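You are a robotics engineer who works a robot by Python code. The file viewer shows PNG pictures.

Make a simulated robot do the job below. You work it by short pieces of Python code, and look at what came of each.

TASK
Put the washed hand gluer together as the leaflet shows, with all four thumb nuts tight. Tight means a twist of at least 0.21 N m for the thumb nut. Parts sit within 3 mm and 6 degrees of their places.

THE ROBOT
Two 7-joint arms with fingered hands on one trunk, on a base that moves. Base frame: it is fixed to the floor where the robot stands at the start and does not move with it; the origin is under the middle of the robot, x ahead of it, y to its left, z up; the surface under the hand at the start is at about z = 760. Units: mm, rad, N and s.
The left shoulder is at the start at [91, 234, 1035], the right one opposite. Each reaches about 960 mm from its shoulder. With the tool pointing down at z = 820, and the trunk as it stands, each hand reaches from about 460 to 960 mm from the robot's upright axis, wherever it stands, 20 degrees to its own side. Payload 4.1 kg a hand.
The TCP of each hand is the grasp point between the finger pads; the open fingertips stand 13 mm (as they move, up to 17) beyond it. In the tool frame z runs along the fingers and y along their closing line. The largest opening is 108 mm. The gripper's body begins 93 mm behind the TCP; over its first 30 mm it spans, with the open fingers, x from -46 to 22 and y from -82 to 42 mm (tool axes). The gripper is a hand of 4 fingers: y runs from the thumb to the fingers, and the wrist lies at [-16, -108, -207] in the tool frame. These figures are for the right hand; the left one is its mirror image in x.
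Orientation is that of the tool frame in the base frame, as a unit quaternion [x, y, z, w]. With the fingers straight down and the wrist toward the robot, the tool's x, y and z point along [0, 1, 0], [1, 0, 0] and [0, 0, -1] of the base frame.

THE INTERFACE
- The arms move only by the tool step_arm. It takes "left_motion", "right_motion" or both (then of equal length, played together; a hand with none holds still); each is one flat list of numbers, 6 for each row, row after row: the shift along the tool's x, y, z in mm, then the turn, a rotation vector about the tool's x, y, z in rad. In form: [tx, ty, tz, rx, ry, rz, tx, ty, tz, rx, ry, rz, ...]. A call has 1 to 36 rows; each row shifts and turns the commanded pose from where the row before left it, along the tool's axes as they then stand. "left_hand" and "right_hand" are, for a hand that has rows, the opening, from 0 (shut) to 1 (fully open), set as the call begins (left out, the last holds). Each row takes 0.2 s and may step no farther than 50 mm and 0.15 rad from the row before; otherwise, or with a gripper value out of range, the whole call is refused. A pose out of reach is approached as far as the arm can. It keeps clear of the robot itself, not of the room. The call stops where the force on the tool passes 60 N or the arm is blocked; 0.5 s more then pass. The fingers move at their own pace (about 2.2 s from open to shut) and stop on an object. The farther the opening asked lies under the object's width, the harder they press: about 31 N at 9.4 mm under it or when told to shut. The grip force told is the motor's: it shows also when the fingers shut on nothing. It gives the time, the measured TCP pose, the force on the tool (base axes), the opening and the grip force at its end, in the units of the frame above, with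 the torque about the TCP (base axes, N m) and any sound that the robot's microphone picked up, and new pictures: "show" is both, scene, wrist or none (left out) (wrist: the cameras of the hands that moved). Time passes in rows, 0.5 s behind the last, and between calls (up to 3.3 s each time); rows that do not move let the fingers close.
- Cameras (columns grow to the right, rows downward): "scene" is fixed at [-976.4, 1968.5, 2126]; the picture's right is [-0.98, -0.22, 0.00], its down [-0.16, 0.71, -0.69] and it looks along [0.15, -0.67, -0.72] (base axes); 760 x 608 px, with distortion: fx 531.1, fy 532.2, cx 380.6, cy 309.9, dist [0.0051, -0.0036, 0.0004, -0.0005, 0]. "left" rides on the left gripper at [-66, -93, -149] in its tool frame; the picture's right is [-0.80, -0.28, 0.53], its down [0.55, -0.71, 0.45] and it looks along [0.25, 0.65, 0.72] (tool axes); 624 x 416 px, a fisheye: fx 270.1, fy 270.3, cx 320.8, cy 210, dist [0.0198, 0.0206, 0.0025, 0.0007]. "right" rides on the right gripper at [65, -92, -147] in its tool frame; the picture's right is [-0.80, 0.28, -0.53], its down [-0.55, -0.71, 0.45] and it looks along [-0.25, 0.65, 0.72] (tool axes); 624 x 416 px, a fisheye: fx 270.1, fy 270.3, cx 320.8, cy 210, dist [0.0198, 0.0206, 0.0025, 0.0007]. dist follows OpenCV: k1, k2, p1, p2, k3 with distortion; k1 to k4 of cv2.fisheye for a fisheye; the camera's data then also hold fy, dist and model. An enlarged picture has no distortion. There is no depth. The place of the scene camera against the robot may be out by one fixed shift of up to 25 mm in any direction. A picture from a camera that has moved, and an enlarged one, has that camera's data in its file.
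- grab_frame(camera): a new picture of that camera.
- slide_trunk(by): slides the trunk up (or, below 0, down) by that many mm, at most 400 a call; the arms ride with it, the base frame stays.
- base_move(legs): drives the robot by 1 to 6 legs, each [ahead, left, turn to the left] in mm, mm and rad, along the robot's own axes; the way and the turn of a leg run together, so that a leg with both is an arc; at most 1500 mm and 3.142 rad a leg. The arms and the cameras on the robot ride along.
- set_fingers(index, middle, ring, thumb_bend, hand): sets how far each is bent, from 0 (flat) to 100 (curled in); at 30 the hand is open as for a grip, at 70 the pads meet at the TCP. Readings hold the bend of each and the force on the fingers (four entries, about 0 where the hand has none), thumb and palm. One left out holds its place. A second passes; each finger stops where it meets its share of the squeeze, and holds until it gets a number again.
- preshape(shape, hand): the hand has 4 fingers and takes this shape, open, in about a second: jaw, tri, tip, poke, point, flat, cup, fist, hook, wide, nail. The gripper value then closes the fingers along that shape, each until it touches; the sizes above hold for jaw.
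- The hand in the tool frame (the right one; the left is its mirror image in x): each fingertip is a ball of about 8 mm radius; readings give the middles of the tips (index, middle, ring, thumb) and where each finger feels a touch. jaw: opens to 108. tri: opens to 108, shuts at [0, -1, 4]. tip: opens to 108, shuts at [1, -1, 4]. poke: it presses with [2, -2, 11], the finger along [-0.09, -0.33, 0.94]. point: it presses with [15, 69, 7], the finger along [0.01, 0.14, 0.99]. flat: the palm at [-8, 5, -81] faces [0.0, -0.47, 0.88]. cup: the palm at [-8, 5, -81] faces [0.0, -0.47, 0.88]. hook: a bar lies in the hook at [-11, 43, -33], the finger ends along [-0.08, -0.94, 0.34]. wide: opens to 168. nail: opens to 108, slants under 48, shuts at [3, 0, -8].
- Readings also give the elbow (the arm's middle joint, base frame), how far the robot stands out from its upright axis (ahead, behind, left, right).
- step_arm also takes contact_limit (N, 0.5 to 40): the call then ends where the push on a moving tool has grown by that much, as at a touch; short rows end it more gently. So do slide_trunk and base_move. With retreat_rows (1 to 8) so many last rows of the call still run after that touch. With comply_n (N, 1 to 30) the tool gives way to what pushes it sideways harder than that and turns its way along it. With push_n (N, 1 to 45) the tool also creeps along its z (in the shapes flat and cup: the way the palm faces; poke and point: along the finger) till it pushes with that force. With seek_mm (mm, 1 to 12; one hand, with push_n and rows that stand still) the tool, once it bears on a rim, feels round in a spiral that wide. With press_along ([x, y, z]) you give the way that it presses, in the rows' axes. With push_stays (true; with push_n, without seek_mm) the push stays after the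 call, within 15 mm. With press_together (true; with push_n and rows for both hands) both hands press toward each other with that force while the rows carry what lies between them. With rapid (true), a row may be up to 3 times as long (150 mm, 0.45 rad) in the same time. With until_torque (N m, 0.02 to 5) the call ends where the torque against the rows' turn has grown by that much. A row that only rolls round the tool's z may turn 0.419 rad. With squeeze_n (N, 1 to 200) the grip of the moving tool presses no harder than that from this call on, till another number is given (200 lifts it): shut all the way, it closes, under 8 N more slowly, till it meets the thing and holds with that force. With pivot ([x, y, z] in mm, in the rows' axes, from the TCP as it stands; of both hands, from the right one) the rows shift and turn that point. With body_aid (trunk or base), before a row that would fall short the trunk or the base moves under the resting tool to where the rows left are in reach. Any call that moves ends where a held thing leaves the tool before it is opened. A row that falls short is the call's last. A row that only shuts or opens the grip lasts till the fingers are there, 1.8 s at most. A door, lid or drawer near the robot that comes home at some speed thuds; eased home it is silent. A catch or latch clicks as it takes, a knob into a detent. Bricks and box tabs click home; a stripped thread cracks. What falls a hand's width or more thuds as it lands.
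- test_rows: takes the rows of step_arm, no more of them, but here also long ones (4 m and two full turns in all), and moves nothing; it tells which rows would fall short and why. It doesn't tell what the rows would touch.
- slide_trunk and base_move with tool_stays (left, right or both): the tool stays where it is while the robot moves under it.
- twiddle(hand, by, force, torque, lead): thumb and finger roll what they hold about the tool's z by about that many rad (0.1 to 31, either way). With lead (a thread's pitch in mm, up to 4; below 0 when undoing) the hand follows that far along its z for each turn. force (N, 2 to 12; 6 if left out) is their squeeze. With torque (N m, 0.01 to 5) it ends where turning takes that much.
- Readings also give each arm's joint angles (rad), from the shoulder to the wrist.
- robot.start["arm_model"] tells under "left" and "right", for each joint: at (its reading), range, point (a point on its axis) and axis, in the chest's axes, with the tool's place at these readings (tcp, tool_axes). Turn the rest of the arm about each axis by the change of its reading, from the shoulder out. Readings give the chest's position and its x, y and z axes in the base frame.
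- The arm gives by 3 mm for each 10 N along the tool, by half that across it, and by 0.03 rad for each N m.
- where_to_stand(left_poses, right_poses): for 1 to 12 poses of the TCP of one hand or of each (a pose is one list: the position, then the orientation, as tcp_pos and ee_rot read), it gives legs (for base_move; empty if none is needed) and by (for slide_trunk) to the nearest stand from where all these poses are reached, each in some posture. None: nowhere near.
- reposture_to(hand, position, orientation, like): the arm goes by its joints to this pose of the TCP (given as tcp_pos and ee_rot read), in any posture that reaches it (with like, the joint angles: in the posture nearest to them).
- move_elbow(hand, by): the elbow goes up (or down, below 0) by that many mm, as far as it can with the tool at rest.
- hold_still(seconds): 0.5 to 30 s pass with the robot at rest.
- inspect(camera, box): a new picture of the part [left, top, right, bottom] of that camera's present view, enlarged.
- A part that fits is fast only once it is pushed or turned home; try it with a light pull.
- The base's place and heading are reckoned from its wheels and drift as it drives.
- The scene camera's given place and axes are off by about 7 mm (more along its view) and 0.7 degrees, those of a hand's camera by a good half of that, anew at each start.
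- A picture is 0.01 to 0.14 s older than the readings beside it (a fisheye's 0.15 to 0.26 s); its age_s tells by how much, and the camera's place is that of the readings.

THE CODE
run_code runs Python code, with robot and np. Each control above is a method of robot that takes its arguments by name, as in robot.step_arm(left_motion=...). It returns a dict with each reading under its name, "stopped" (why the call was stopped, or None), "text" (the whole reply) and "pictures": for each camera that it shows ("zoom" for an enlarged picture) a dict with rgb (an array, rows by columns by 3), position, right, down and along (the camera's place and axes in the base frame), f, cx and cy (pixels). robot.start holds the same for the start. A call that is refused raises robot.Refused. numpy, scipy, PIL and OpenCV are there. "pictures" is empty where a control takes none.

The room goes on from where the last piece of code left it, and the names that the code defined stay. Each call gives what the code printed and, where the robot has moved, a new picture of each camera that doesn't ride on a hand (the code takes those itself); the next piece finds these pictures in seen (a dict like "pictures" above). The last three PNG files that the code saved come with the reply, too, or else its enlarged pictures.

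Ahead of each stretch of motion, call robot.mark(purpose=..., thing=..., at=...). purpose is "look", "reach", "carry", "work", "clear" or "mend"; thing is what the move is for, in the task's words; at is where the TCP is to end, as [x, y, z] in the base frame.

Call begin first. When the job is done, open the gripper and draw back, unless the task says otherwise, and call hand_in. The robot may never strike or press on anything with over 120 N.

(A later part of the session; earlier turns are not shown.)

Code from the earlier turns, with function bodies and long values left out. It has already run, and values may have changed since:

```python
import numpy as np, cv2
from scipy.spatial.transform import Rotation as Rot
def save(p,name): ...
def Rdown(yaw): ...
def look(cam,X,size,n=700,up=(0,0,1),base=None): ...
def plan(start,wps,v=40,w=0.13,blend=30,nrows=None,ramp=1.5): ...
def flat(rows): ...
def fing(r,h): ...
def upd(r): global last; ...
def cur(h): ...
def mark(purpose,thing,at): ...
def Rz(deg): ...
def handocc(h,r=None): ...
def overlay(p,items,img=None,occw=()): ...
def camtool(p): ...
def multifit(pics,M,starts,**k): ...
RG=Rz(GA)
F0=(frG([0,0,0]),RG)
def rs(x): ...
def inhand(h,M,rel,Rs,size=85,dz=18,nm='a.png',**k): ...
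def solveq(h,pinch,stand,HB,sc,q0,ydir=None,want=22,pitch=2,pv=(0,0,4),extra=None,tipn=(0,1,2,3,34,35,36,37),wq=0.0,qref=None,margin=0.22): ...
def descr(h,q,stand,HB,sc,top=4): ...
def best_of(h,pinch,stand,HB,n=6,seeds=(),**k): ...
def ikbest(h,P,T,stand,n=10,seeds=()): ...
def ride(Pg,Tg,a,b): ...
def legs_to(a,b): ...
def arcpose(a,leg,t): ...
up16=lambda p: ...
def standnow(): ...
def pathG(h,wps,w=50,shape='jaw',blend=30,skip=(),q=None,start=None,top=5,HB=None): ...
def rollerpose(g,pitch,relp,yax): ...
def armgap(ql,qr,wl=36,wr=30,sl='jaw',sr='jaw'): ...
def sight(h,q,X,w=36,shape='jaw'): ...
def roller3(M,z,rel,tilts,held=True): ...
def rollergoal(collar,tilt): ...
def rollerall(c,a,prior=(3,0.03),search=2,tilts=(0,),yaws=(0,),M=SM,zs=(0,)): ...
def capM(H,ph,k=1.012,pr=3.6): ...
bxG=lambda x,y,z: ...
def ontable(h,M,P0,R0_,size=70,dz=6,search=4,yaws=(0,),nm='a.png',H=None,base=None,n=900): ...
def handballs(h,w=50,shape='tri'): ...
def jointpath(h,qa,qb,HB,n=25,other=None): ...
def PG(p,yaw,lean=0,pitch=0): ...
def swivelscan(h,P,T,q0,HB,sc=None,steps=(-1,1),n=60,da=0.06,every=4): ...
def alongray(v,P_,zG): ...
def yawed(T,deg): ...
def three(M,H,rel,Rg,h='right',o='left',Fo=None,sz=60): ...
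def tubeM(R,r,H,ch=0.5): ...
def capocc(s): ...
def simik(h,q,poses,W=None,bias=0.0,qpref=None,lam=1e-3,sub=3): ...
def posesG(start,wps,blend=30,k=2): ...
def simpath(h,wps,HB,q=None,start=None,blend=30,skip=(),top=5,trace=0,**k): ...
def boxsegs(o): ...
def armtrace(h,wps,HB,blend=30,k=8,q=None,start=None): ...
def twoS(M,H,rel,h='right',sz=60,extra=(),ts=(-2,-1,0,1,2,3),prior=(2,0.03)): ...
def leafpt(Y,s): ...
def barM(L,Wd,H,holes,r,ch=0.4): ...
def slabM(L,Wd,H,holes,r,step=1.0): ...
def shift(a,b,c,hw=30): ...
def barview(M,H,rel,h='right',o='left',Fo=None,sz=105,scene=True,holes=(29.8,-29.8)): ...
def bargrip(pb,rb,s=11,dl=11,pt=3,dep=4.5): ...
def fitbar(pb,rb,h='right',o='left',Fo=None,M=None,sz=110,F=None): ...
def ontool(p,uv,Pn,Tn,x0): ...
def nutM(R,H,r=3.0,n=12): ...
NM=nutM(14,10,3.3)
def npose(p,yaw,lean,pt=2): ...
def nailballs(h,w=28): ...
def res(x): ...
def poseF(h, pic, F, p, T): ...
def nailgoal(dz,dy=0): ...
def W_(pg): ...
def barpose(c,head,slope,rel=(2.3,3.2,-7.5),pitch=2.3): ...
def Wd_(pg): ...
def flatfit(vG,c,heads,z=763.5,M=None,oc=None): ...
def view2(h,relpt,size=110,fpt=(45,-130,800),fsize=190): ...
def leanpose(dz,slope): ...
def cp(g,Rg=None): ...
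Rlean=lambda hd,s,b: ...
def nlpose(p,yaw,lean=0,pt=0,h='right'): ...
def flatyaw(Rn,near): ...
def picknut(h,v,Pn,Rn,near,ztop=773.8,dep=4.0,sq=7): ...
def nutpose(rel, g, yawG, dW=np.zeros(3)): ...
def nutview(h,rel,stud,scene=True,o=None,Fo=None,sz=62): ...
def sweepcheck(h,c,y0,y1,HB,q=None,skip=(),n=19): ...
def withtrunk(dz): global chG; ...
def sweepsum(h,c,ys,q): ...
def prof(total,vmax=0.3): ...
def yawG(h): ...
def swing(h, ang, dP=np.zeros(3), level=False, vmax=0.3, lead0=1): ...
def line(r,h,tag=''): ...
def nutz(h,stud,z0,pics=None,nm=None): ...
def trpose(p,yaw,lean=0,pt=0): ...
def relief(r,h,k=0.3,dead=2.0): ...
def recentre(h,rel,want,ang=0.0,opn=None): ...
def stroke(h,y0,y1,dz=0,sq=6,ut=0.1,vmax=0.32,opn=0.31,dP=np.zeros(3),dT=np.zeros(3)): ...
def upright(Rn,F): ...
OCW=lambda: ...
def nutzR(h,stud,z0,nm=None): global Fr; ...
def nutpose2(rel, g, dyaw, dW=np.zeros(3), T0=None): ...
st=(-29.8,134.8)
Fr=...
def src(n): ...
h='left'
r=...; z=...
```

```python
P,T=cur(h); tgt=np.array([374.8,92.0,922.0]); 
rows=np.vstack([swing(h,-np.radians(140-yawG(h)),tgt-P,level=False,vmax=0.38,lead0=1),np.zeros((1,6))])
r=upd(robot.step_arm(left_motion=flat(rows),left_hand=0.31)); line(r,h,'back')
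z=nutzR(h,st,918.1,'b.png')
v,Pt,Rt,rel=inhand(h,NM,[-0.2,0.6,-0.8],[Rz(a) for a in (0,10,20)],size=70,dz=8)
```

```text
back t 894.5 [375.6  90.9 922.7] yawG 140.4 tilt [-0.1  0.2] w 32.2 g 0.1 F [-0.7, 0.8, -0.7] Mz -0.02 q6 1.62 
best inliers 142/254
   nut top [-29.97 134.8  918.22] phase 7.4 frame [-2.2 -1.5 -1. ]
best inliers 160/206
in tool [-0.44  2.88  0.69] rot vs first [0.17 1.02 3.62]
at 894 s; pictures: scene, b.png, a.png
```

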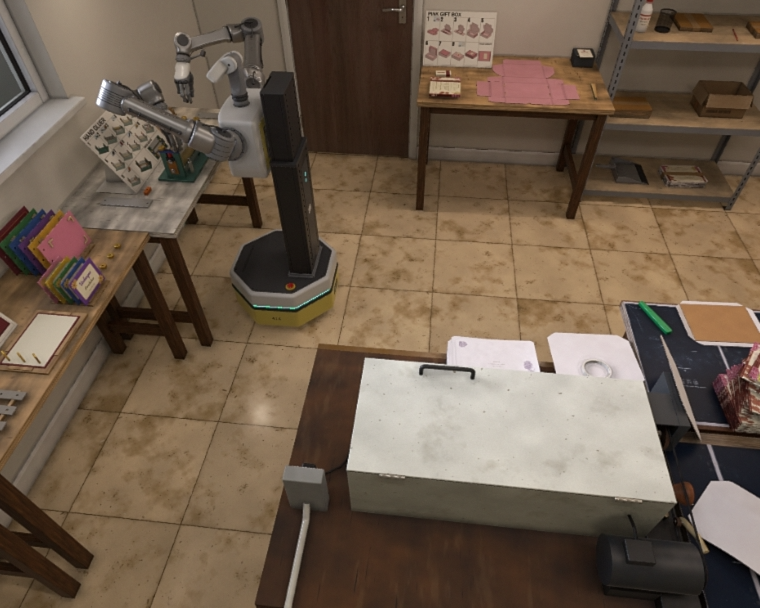

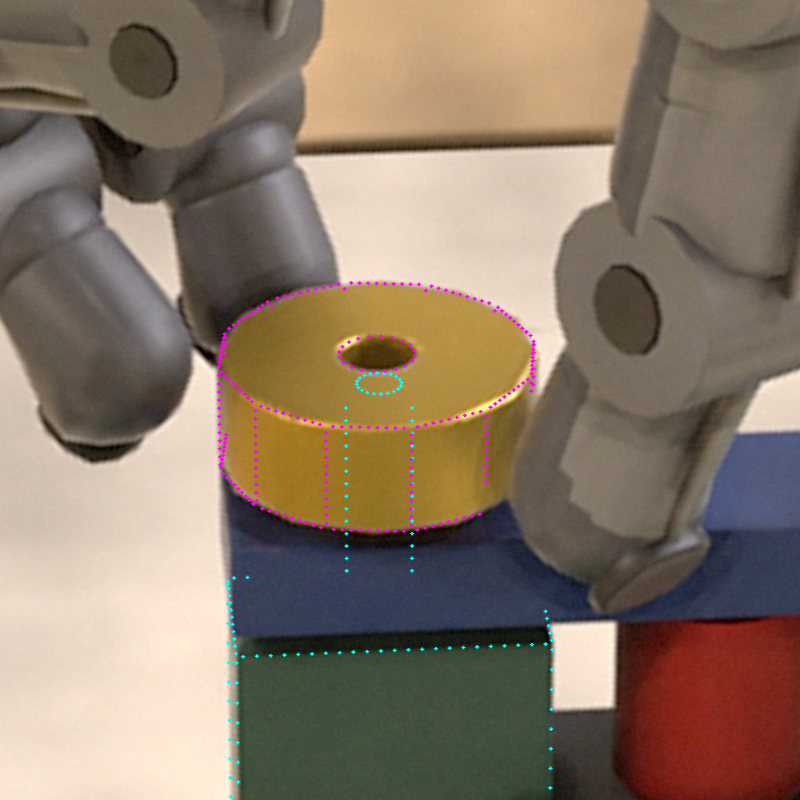

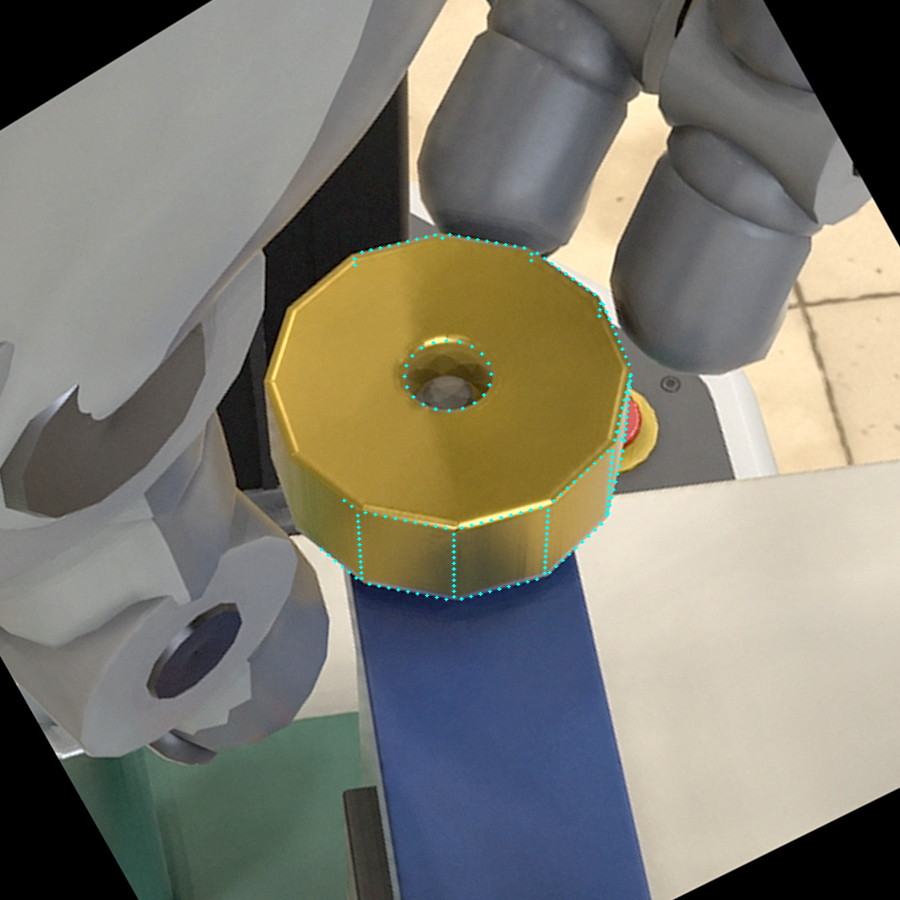

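```python
r=recentre(h,rel[0],[-0.2,1.0,-1.0])
v,Pt,Rt,rel=inhand(h,NM,[-0.2,1.0,-0.8],[Rz(a) for a in (0,10,20)],size=70,dz=8)
if np.hypot(rel[0][0]+0.2,rel[0][1]-1.0)<1.3 and -2.2<rel[0][2]<0.3:
    rows=np.vstack([np.zeros((2,6)),[[0,0,0,0,0,0.02]],[[0,0,0,0,0,0.04]]*18,np.zeros((2,6))])
    r=upd(robot.step_arm(left_motion=flat(rows),left_hand=0.0,squeeze_n=24,until_torque=0.27)); line(r,h,'tighten'); fing(r,h); print(r['left_moment'])
    z=nutzR(h,st,918.0,'b.png')
```

```text
centre t 895.4 [375.3  91.9 921. ] yawG 140.1 tilt [-0.2  0. ] w 32.2 g 0.0 F [-0.4, -0.3, 0.5] Mz 0.02 q6 1.61 
best inliers 174/214
in tool [-0.68  0.99 -1.33] rot vs first [ 0.33  0.88 -0.01]
tighten t 902.9 [371.1  89.9 920.7] yawG 98.4 tilt [-0.1  0.1] w 15.8 g 23.8 F [-8.6, -1.5, 0.8] Mz 0.25 q6 1.74 
   tips [[-10.0, 17.4, 5.5], [9.8, 13.2, 3.0], [26.8, -3.2, -71.6], [-0.1, -17.5, 2.5]] ff [15.2, 9.3, 0.0, 0.0, 21.1, 0.0] bend [62.0, 67.0, 100.0, 62.0] q [2.128, 0.588, -1.724, 1.95, -0.977, 1.74, 0.129]
[0.02, 0.0, 0.25]
best inliers 57/78
   nut top [-29.93 134.8  918.16] phase 7.9 frame [-0.5 -1.3 -0.4]
at 903 s; pictures: scene, a.png, b.png
```

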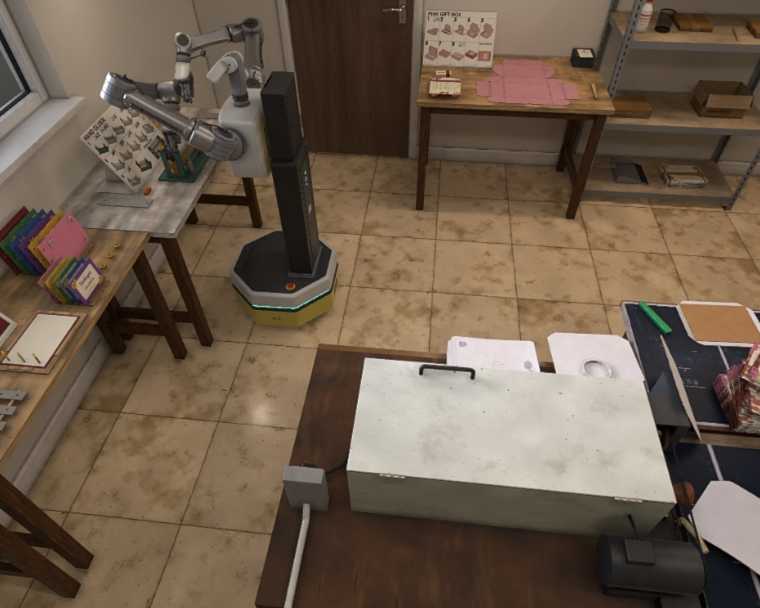

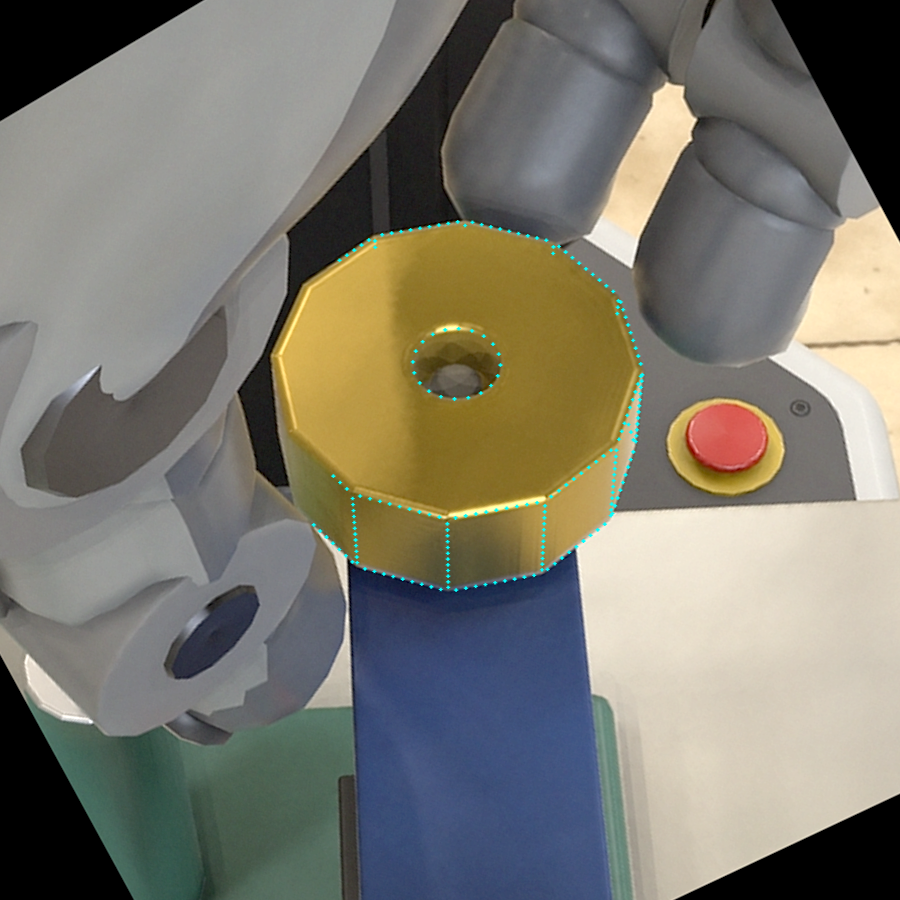

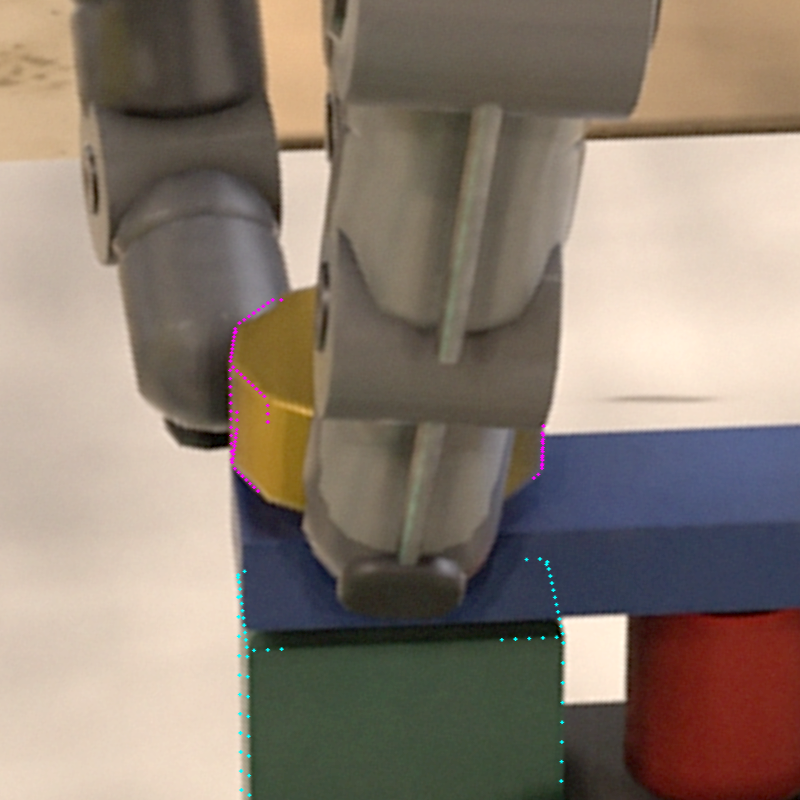

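```python
P,T=cur(h); dP=np.array([-1.2,-0.2,0]); rows=[]
for a in (0.025,0.033,0.033,0.033,0.033,0.025):
    rows.append(np.r_[T.T@(dP*a/0.182),0,0,a]); T=T@Rot.from_rotvec([0,0,a]).as_matrix()
rows=np.vstack([rows,np.zeros((3,6))])
r=upd(robot.step_arm(left_motion=flat(rows),until_torque=0.1)); line(r,h,'tighten'); fing(r,h); print(r['left_moment']); print(r['text'][-900:])
v,Pt,Rt,rel=inhand(h,NM,[-0.2,1.0,-0.8],[Rz(a) for a in (0,10,20)],size=70,dz=8)
```

```text
tighten t 905.2 [372.3  91.9 921.2] yawG 87.5 tilt [-0.1 -0.1] w 16.6 g 23.8 F [-1.1, 0.0, 0.2] Mz 0.1 q6 1.75 
   tips [[-9.4, 15.6, 4.4], [10.0, 13.6, 3.3], [26.8, -3.2, -71.6], [0.3, -16.6, 2.2]] ff [16.7, 15.5, 0.0, 0.1, 21.0, 0.1] bend [63.0, 66.0, 100.0, 62.0] q [2.133, 0.586, -1.684, 1.993, -1.065, 1.752, 0.016]
[0.08, -0.04, 0.1]
, 0.016]
left_elbow: [383.1, 297.2, 1260.8]
right_tcp_pos: [440.9, -225.6, 989.7]
right_ee_rot: [-0.068, 0.998, 0.002, 0.001]
right_wrist_force: [0.0, 0.1, -0.3]
right_mean force: [0.07, 0.2, -0.16]
right_moment: [0.01, 0.02, 0.01]
right_width: 40.8
right_finger_force: 0.0
right_shape: tri
right_bend: [55.0, 56.0, 95.0, 54.0]
right_finger forces: [0.0, 0.0, 0.0, 0.0, 0.0, 0.0]
right_fingertips: [[8.3, 27.6, 4.1], [-9.1, 27.3, 3.4], [-27.0, -7.7, -59.9], [-2.4, -27.5, 2.9]]
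right_joint angles: [2.087, 1.785, -1.976, 2.058, -0.642, 1.175, 1.974]
right_elbow: [226.8, -559.7, 1181.1]
left joints allow a turn about the tool's z of: [2.793, -3.491]
trunk travel left (down, up): [-526.0, 414.0]
robot x, y, heading: [6.8, 7.1, 0.118]
stands out: [499.0, 289.0, 319.0, 670.0]
chest position: [10.9, 3.2, 1018.3]
chest axes: [[0.9928, 0.1201, -0.003], [-0.12, 0.9928, 0.0018], [0.0032, -0.0014, 1.0]]
best inliers 128/164
in tool [-1.18  2.05 -1.33] rot vs first [0.52 0.28 9.78]
at 905 s; pictures: scene, a.png
```

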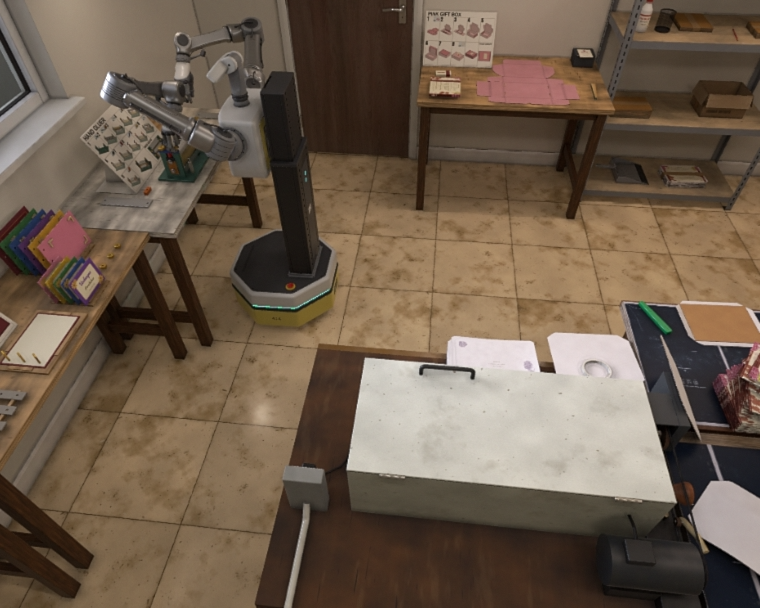

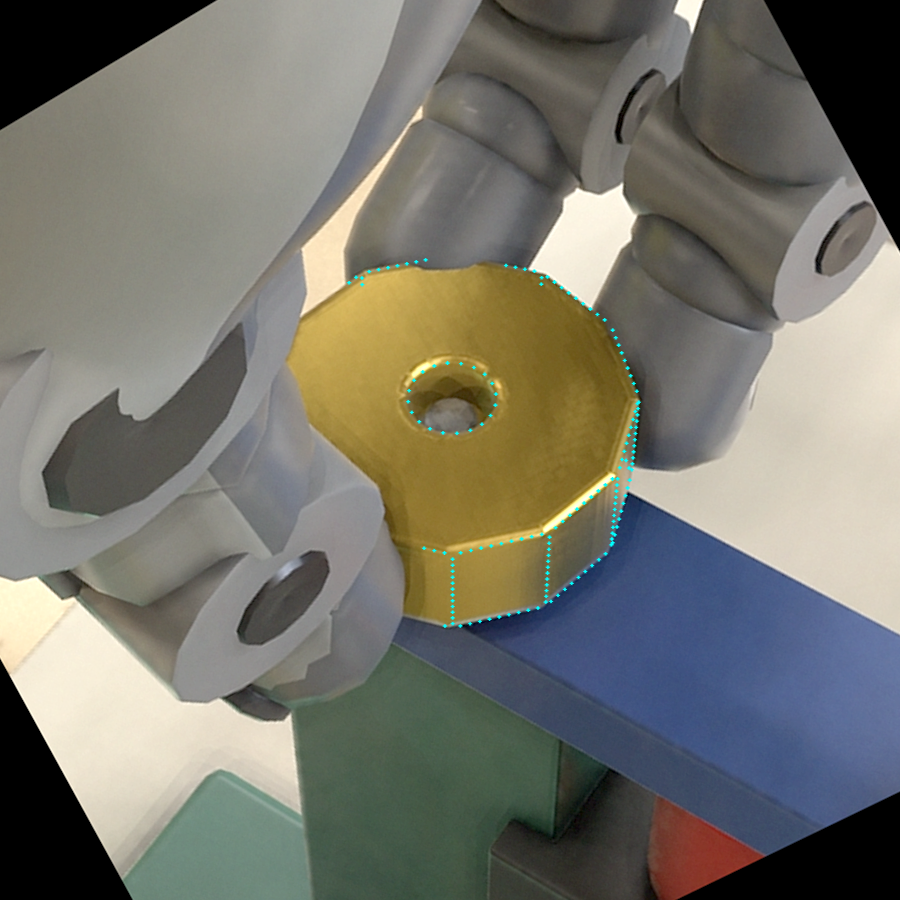

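```python
print(r['text'][:900])
z=nutzR(h,st,918.0,'b.png')
vw=look(h,cur(h)[0]+cur(h)[1]@[-15,-10,60],160,900)
print(Fr[0]-F0[0], Rot.from_matrix(Fr[1]@F0[1].T).as_rotvec(degrees=True))
```

```text
t: 905.2
left_tcp_pos: [373.8, 101.9, 921.2]
left_ee_rot: [-0.034, 0.999, -0.001, -0.001]
left_wrist_force: [-1.1, 0.0, 0.2]
left_mean force: [-2.69, -0.32, -0.06]
left_moment: [0.08, -0.04, 0.1]
left_width: 16.6
left_finger_force: 23.8
left_shape: tri
left_bend: [63.0, 66.0, 100.0, 62.0]
left_finger forces: [16.7, 15.5, 0.0, 0.1, 21.0, 0.1]
left_fingertips: [[-9.4, 15.6, 4.4], [10.0, 13.6, 3.3], [26.8, -3.2, -71.6], [0.3, -16.6, 2.2]]
left_touch: [[-7.2, 13.8, 4.2], [6.4, 10.6, 3.3], -, [0.0, -12.5, 1.6]]
left_joint angles: [2.133, 0.586, -1.684, 1.993, -1.065, 1.752, 0.016]
left_elbow: [383.1, 297.2, 1260.8]
right_tcp_pos: [440.9, -225.6, 989.7]
right_ee_rot: [-0.068, 0.998, 0.002, 0.001]
right_wrist_force: [0.0, 0.1, -0.3]
right_mean force: [0.07, 0.2, -0.16]
right_moment: [0.01, 0.02, 0.01]
right_width: 40.8
right_finger_force: 0.0
right_shape: tri
right_bend: [55.0, 56.0, 95.0, 54.0
best inliers 52/90
   nut top [-29.62 134.8  918.07] phase 8.2 frame [-2.6 -1.4 -0.5]
[-2.61 -1.36 -0.55] [-0.02  0.09 -0.01]
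at 905 s; pictures: b.png
```

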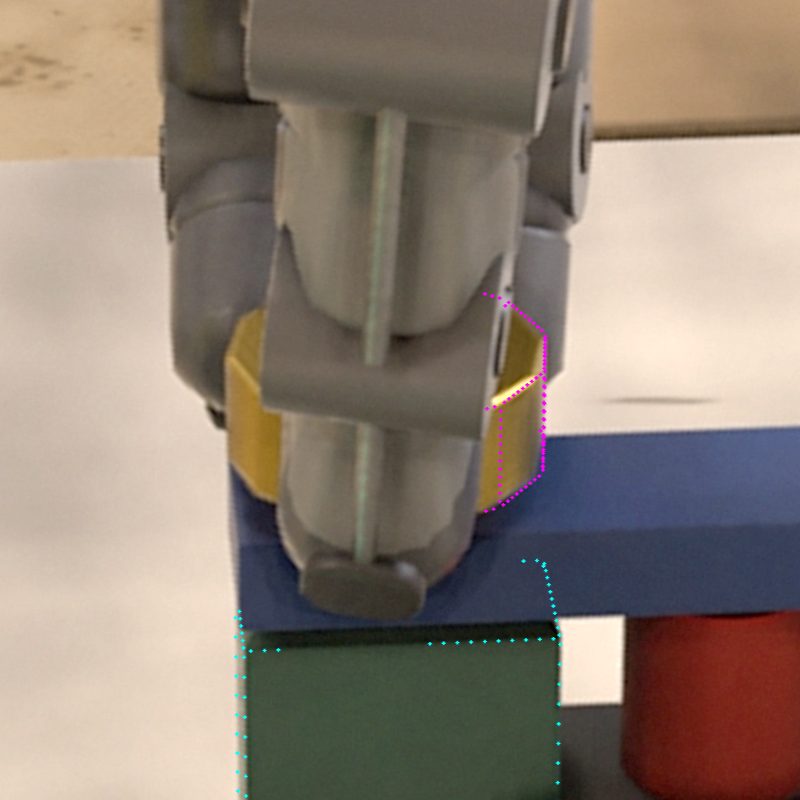

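```python
rows=np.vstack([np.zeros((1,6)),[[0,0,0,0,0,0.02]],[[0,0,0,0,0,0.035]]*9,np.zeros((3,6))])
r=upd(robot.step_arm(left_motion=flat(rows),left_hand=0.0,squeeze_n=31,until_torque=0.2)); line(r,h,'tighten'); fing(r,h); print(r['left_moment'],r['left_mean force'],r['left_touch'])
v,Pt,Rt,rel=inhand(h,NM,[-0.5,1.5,-1.0],[Rz(a) for a in (0,10,20)],size=70,dz=8)
```

```text
tighten t 908.4 [373.   91.3 921.3] yawG 70.0 tilt [ 0.2 -0. ] w 14.6 g 30.7 F [1.7, -1.1, 2.6] Mz -0.07 q6 1.75 stopped in row 12 (left hand): the torque grew by the amount asked; the commanded pose is now the measured one
   tips [[-13.8, 15.0, 4.1], [11.7, 14.1, 4.2], [26.8, -3.2, -71.6], [0.3, -16.6, 2.2]] ff [26.3, 18.0, 0.0, 0.0, 23.7, 0.0] bend [64.0, 66.0, 100.0, 62.0] q [2.15, 0.595, -1.634, 2.082, -1.201, 1.745, -0.166]
Traceback (most recent call last):
  File "code383", line 2, in <module>
    r=upd(robot.step_arm(left_motion=flat(rows),left_hand=0.0,squeeze_n=31,until_torque=0.2)); line(r,h,'tighten'); fing(r,h); print(r['left_moment'],r['left_mean force'],r['left_touch'])
                                                                                                                                                      ~^^^^^^^^^^^^^^^^^^^
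KeyError: 'left_mean force'
at 908 s; pictures: scene
```

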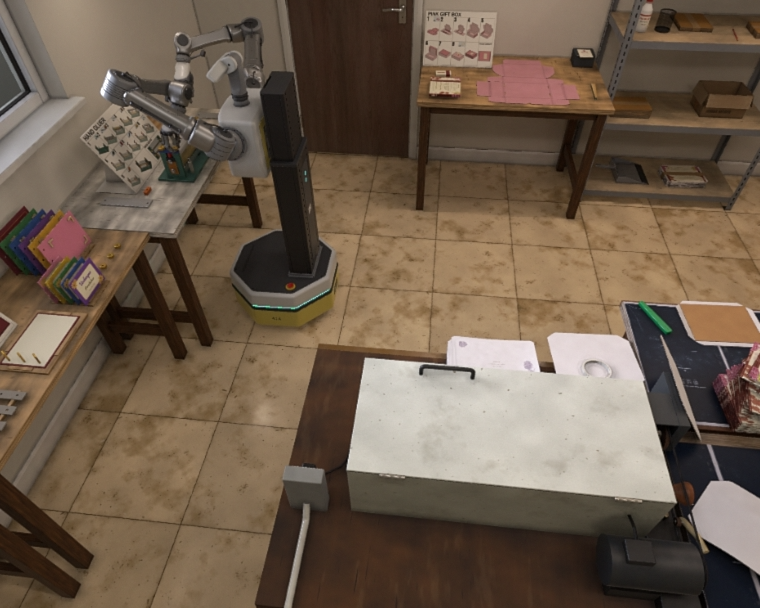

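```python
print(r['text'][:700])
v,Pt,Rt,rel=inhand(h,NM,[-0.5,1.5,-1.0],[Rz(a) for a in (0,10,20)],size=70,dz=8)
z=nutzR(h,st,918.0,'b.png')
```

```text
t: 908.4
left_tcp_pos: [374.5, 101.3, 921.3]
left_ee_rot: [0.118, 0.993, 0.0, 0.002]
left_wrist_force: [1.7, -1.1, 2.6]
left_moment: [0.12, -0.09, -0.07]
left_width: 14.6
left_finger_force: 30.7
left_shape: tri
left_bend: [64.0, 66.0, 100.0, 62.0]
left_finger forces: [26.3, 18.0, 0.0, 0.0, 23.7, 0.0]
left_fingertips: [[-13.8, 15.0, 4.1], [11.7, 14.1, 4.2], [26.8, -3.2, -71.6], [0.3, -16.6, 2.2]]
left_touch: [[-10.2, 11.5, 5.2], [7.4, 11.1, 4.5], -, [1.7, -12.2, 1.6]]
left_joint angles: [2.15, 0.595, -1.634, 2.082, -1.201, 1.745, -0.166]
left_elbow: [378.1, 297.8, 1271.3]
right_tcp_pos: [439.9, -224.0, 989.7]
right_ee_rot: [-0.068, 0.998, 0.002, 0.001]
right_wrist_force: [-0.2, -0.2, 0.4]
rig
best inliers 113/164
in tool [-2.79  1.91 -1.41] rot vs first [-0.57  0.65 -1.71]
best inliers 81/125
   nut top [-29.76 134.8  918.08] phase 25.3 frame [-2.6 -1.9 -0.7]
at 908 s; pictures: a.png, b.png
```

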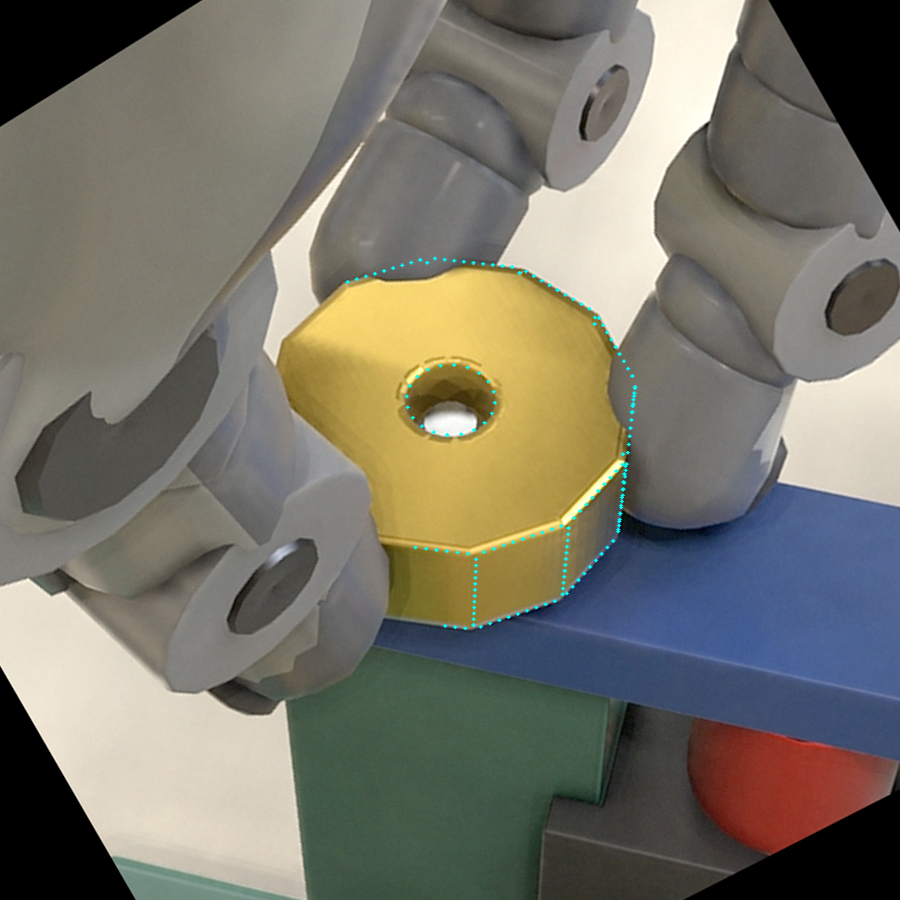

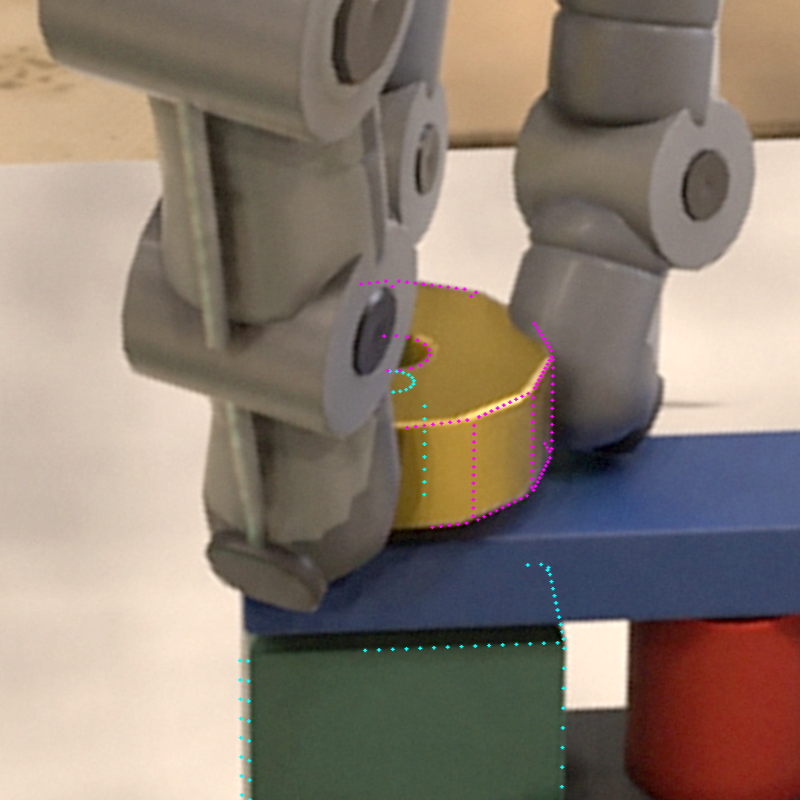

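```python
def nutphase(h,rel0,nm='a.png'):
    P,T=cur(h); v=look(h,P+T@np.array(rel0)-[0,0,8],70,900); Pc,Tc=camtool(v)
    Pt,Rt=multifit(v,NM,[(Pc+Tc@np.array(rel0),Rz(a)) for a in range(0,30,5)],prior=([2,2,2],[0.003,0.003,0.3]),search=2,depth=1,occw=handocc(h))
    ph=np.degrees(np.arctan2(Rt[1,0],Rt[0,0]))%30
    if nm: save(overlay(v,[(NM,Pt,Rt)],occw=handocc(h)),nm)
    return ph,Tc.T@(Pt-Pc),Pt
def tstep(h,ang,rel0,**kw):
    n=max(1,int(round(ang/0.035))); rows=np.vstack([[[0,0,0,0,0,ang/n]]*n,np.zeros((2,6))])
    r=upd(robot.step_arm(**{h+'_motion':flat(rows)},**kw)); ph,rl,Pt=nutphase(h,rel0)
    P,T=cur(h); F=np.array(r.get(h+'_mean force',r[h+'_wrist_force'])); d=(Pt-P)/1000; M=r[h+'_moment'][2]-(d[0]*F[1]-d[1]*F[0])
    print('yaw %.1f Mz %.2f about nut %.2f'%(yawG(h)%360,r[h+'_moment'][2],M),'F',F,'phase %.1f'%ph,'in tool',np.round(rl,1),'ff',r[h+'_finger forces'][:5],'tips x',[t[0] for t in r[h+'_fingertips']],r['stopped'] or '', [l for l in r['text'].split('\n') if 'sound' in l or 'heard' in l])
    return r,M,ph,rl
ph,rl,Pt=nutphase(h,rel[0]); print(ph,rl)
for k in range(3):
    r,M,ph,rl=tstep(h,0.105,rl)
    if M>0.24: break
```

```text
best inliers 113/168
26.762573172464602 [-2.75  1.93 -1.23]
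best inliers 140/178
yaw 64.1 Mz 0.17 about nut 0.16 F [-5.35  3.01  1.24] phase 17.9 in tool [-3.9  1.4 -1.1] ff [21.2, 8.5, 0.0, 0.1, 27.4] tips x [-5.8, 10.2, 26.8, 0.3]  []
best inliers 123/156
yaw 57.9 Mz 0.12 about nut 0.12 F [-0.9  -0.63 -0.27] phase 17.1 in tool [-2.2  2.5 -0.6] ff [22.7, 20.2, 0.0, 0.0, 24.4] tips x [-11.8, 10.8, 26.8, -0.3]  []
best inliers 126/169
yaw 52.0 Mz 0.14 about nut 0.14 F [ 2.77  1.12 -1.4 ] phase 17.0 in tool [-1.2  2.1 -0.4] ff [31.3, 28.5, 0.0, 0.0, 27.8] tips x [-7.4, 11.0, 26.8, 0.4]  []
at 913 s; pictures: scene, a.png
```

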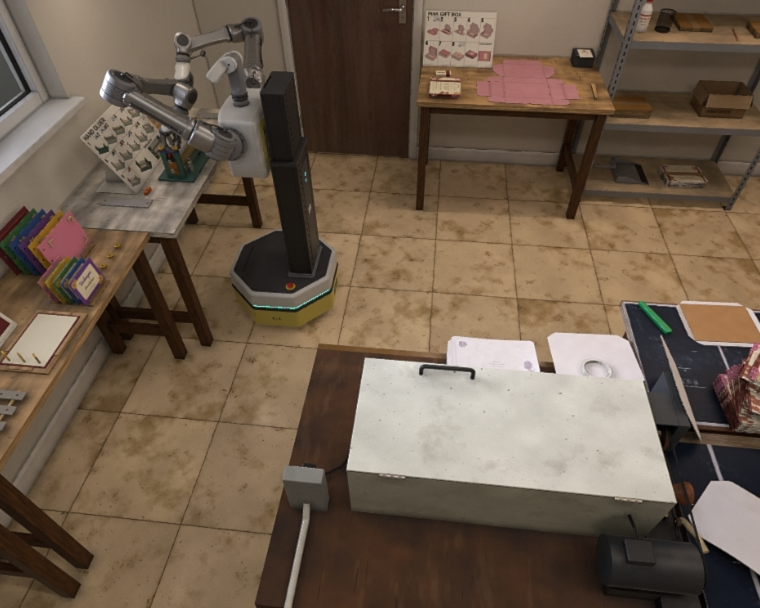

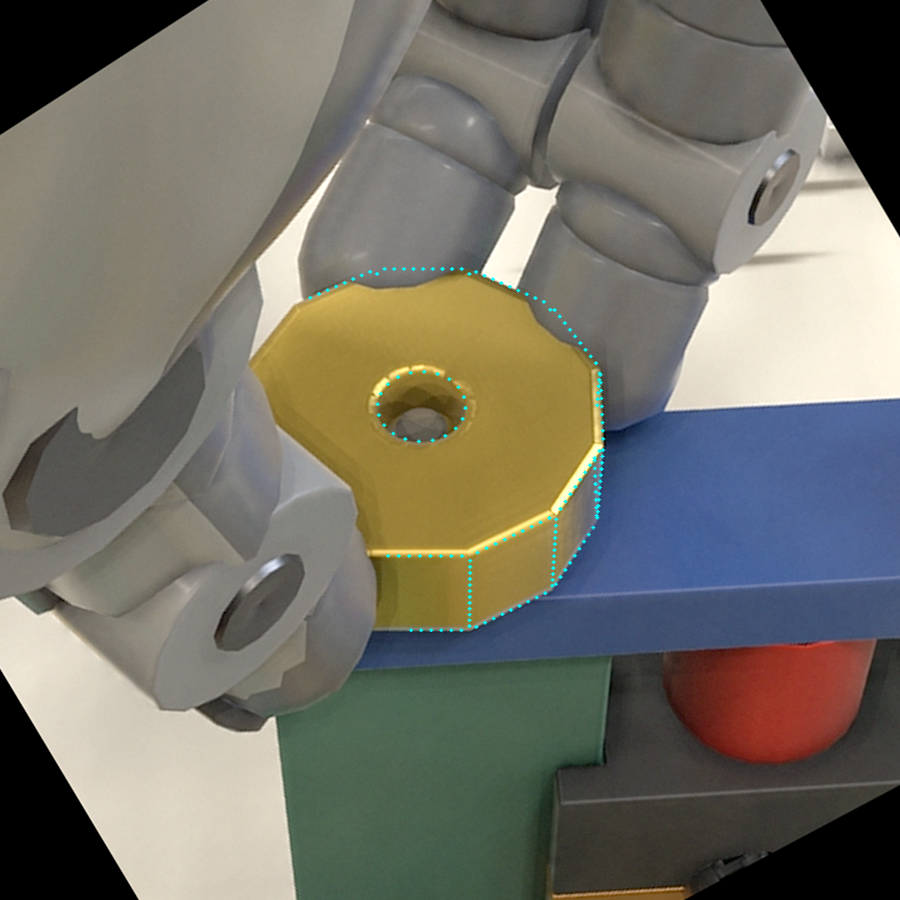

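```python
r,M,ph,rl=tstep(h,0.07,rl,left_hand=0.0,squeeze_n=22)
for k in range(3):
    if M>0.235: break
    r,M,ph,rl=tstep(h,0.105,rl)
```

```text
best inliers 132/179
yaw 48.1 Mz 0.14 about nut 0.13 F [-5.99  5.86  1.71] phase 16.7 in tool [-4.   2.5 -0.4] ff [17.7, 10.3, 0.0, 0.1, 16.5] tips x [-12.2, 10.0, 26.8, 0.4]  []
best inliers 137/187
yaw 42.1 Mz 0.16 about nut 0.15 F [-5.36  8.04  1.88] phase 17.4 in tool [-5.1  1.9 -0.3] ff [18.9, 11.7, 0.0, 0.1, 16.8] tips x [-12.2, 9.5, 26.8, -0.4]  []
best inliers 132/180
yaw 36.0 Mz 0.32 about nut 0.30 F [-4.4   9.95 -0.04] phase 17.4 in tool [-5.4  1.9 -0.1] ff [19.3, 10.5, 0.0, 0.0, 16.1] tips x [-14.7, 10.0, 26.8, 0.6]  []
at 917 s; pictures: scene, a.png
```

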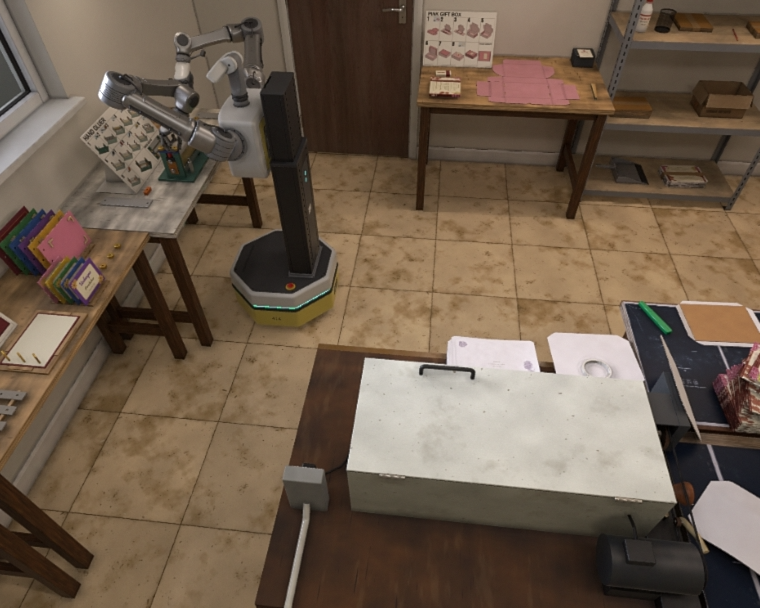

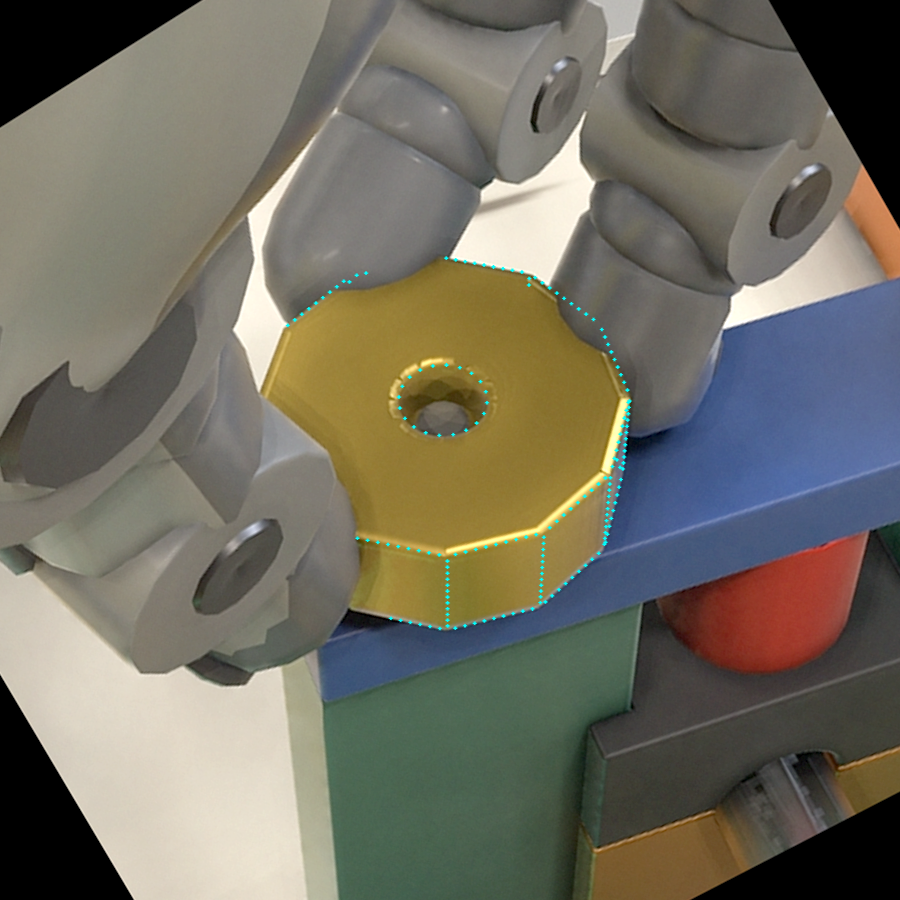

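```python
for k in range(2):
    r=upd(robot.hold_still(seconds=0.5)); print(r['left_moment'],r['left_wrist_force'],r.get('left_mean force'),r['left_finger forces'],[t[0] for t in r['left_fingertips']])
```

```text
[0.06, -0.08, 0.32] [-4.6, 9.7, 0.2] [-4.51, 10.75, -0.15] [19.4, 10.4, 0.0, 0.1, 16.4, 0.0] [-14.7, 10.0, 26.8, 0.6]
[0.05, -0.07, 0.05] [-2.1, 9.2, 1.1] [-4.14, 10.2, -0.02] [23.2, 19.2, 0.0, 0.1, 16.8, 0.0] [-7.3, 10.0, 26.8, 0.6]
at 918 s; pictures: scene
```

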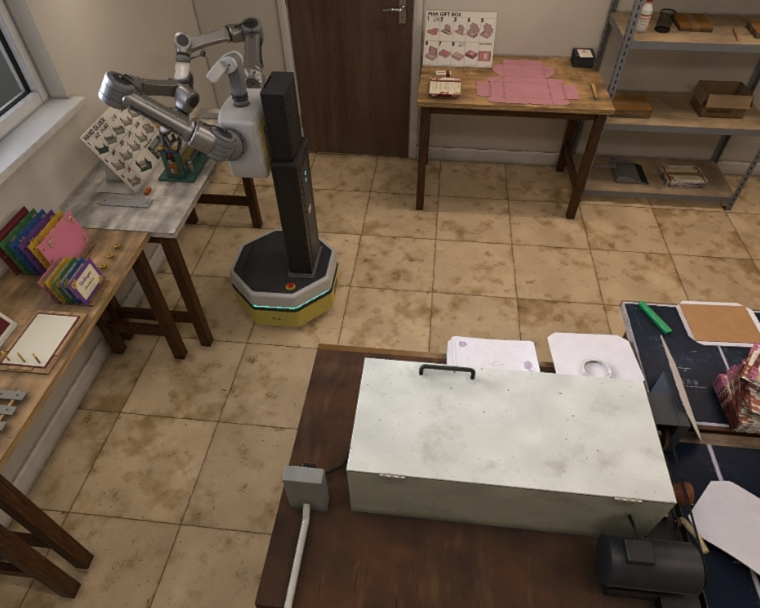

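```python
P,T=cur(h); cF=np.array([374.6,92.0,921.5]); cB=cF+RG@np.array([59.6,0,0]); print(cB)
g1=(P+[0,0,17],T); g2=(cB+[0,0,19],RG@Rdown(145))
rows=np.vstack([np.zeros((2,6)),plan((P,T),[g1,g2],v=14,w=0.3,blend=5,ramp=1.5),np.zeros((1,6))]); print(np.round(rows,2))
```

```text
[433.86  98.37 921.5 ]
[[  0.     0.     0.     0.     0.     0.  ]
 [  0.     0.     0.     0.     0.     0.  ]
 [  0.03   0.02  -4.61  -0.    -0.     0.  ]
 [ -1.5    1.98 -12.01   0.    -0.    -0.03]
 [ -5.38   6.27  -0.62   0.    -0.    -0.3 ]
 [ -8.34   5.29  -0.24   0.    -0.    -0.3 ]
 [ -9.52   2.62  -0.24   0.    -0.    -0.3 ]
 [ -9.87  -0.27  -0.24   0.    -0.    -0.3 ]
 [ -9.36  -3.15  -0.24   0.    -0.    -0.3 ]
 [ -8.03  -5.74  -0.23   0.    -0.    -0.3 ]
 [ -2.    -2.61  -0.07   0.    -0.    -0.1 ]
 [  0.     0.     0.     0.     0.     0.  ]]
at 918 s; pictures: none, as the robot has not moved
```

```python
g1=(P+[0,0,24],T); g2=(cB+[0,0,21],RG@Rdown(145))
rows=np.vstack([np.zeros((2,6)),plan((P,T),[g1,g2],v=14,w=0.3,blend=5,ramp=1.5),np.zeros((1,6))])
mark('reach','thumb nut (left back)',g2[0])
r=upd(robot.step_arm(left_motion=flat(rows),left_hand=0.37)); line(r,h,'over'); print(np.round(cur(h)[0]-g2[0],1))
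z=nutzR(h,(-29.8,134.8),918.0,'b.png')
ph,rl,Pt=nutphase(h,[-0.2,1.0,20]); print(ph,rl,Pt)
```

```text
Traceback (most recent call last):
  File "code389", line 4, in <module>
    r=upd(robot.step_arm(left_motion=flat(rows),left_hand=0.37)); line(r,h,'over'); print(np.round(cur(h)[0]-g2[0],1))
          ~~~~~~~~~~~~~~^^^^^^^^^^^^^^^^^^^^^^^^^^^^^^^^^^^^^^^
Refused: row 6 steps farther than a row can; nothing moved
at 918 s; pictures: scene
```

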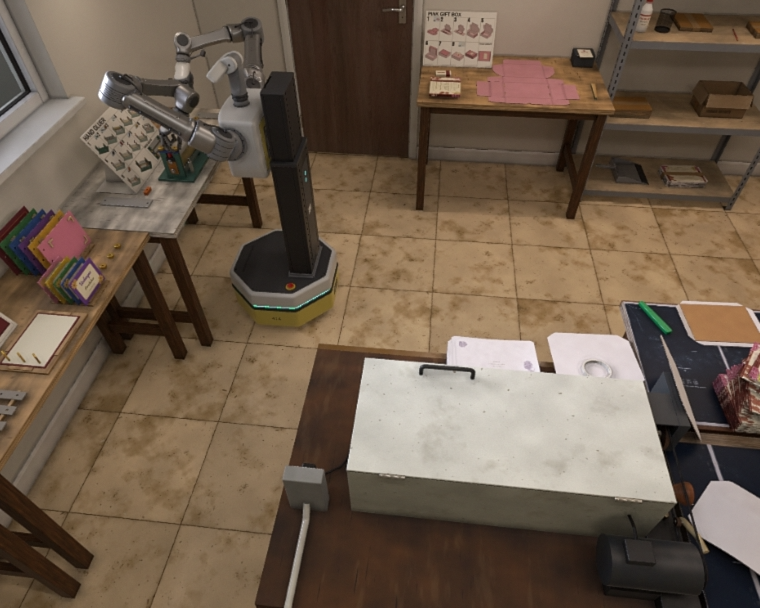

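```python
P,T=cur(h); g2=(cB+[0,0,21],T@Rot.from_rotvec([0,0,-np.radians(145-yawG(h))]).as_matrix())
rows=np.vstack([np.zeros((2,6)),plan((P,T),[g1,g2],v=14,w=0.3,blend=5,ramp=1.5),np.zeros((1,6))]); rows[:,3:5]=0
try:
    r=upd(robot.step_arm(left_motion=flat(rows),left_hand=0.37))
except robot.Refused as e:
    print(e)
    rows=np.vstack([np.zeros((2,6)),plan((P,T),[g1,g2],v=14,w=0.145,blend=5,ramp=1.5),np.zeros((1,6))])
    r=upd(robot.step_arm(left_motion=flat(rows),left_hand=0.37))
line(r,h,'over'); print(np.round(cur(h)[0]-g2[0],1))
z=nutzR(h,(-29.8,134.8),918.0,'b.png')
ph,rl,Pt=nutphase(h,[-0.2,1.0,20]); print(ph,rl,Pt)
```

```text
row 6 steps farther than a row can; nothing moved
over t 925.1 [434.7  95.  940.7] yawG 144.8 tilt [-0.2  0.3] w 38.9 g 0.0 F [0.1, -0.4, 0.4] Mz 0.0 q6 1.71 
[ 0.9 -3.4 -1.8]
best inliers 200/291
   nut top [-29.92 134.8  918.07] phase 10.6 frame [-2.7 -1.7 -0.4]
best inliers 197/266
12.150668356731696 [-2.25  3.6  19.42] [434.3   97.81 921.16]
at 925 s; pictures: scene, b.png, a.png
```

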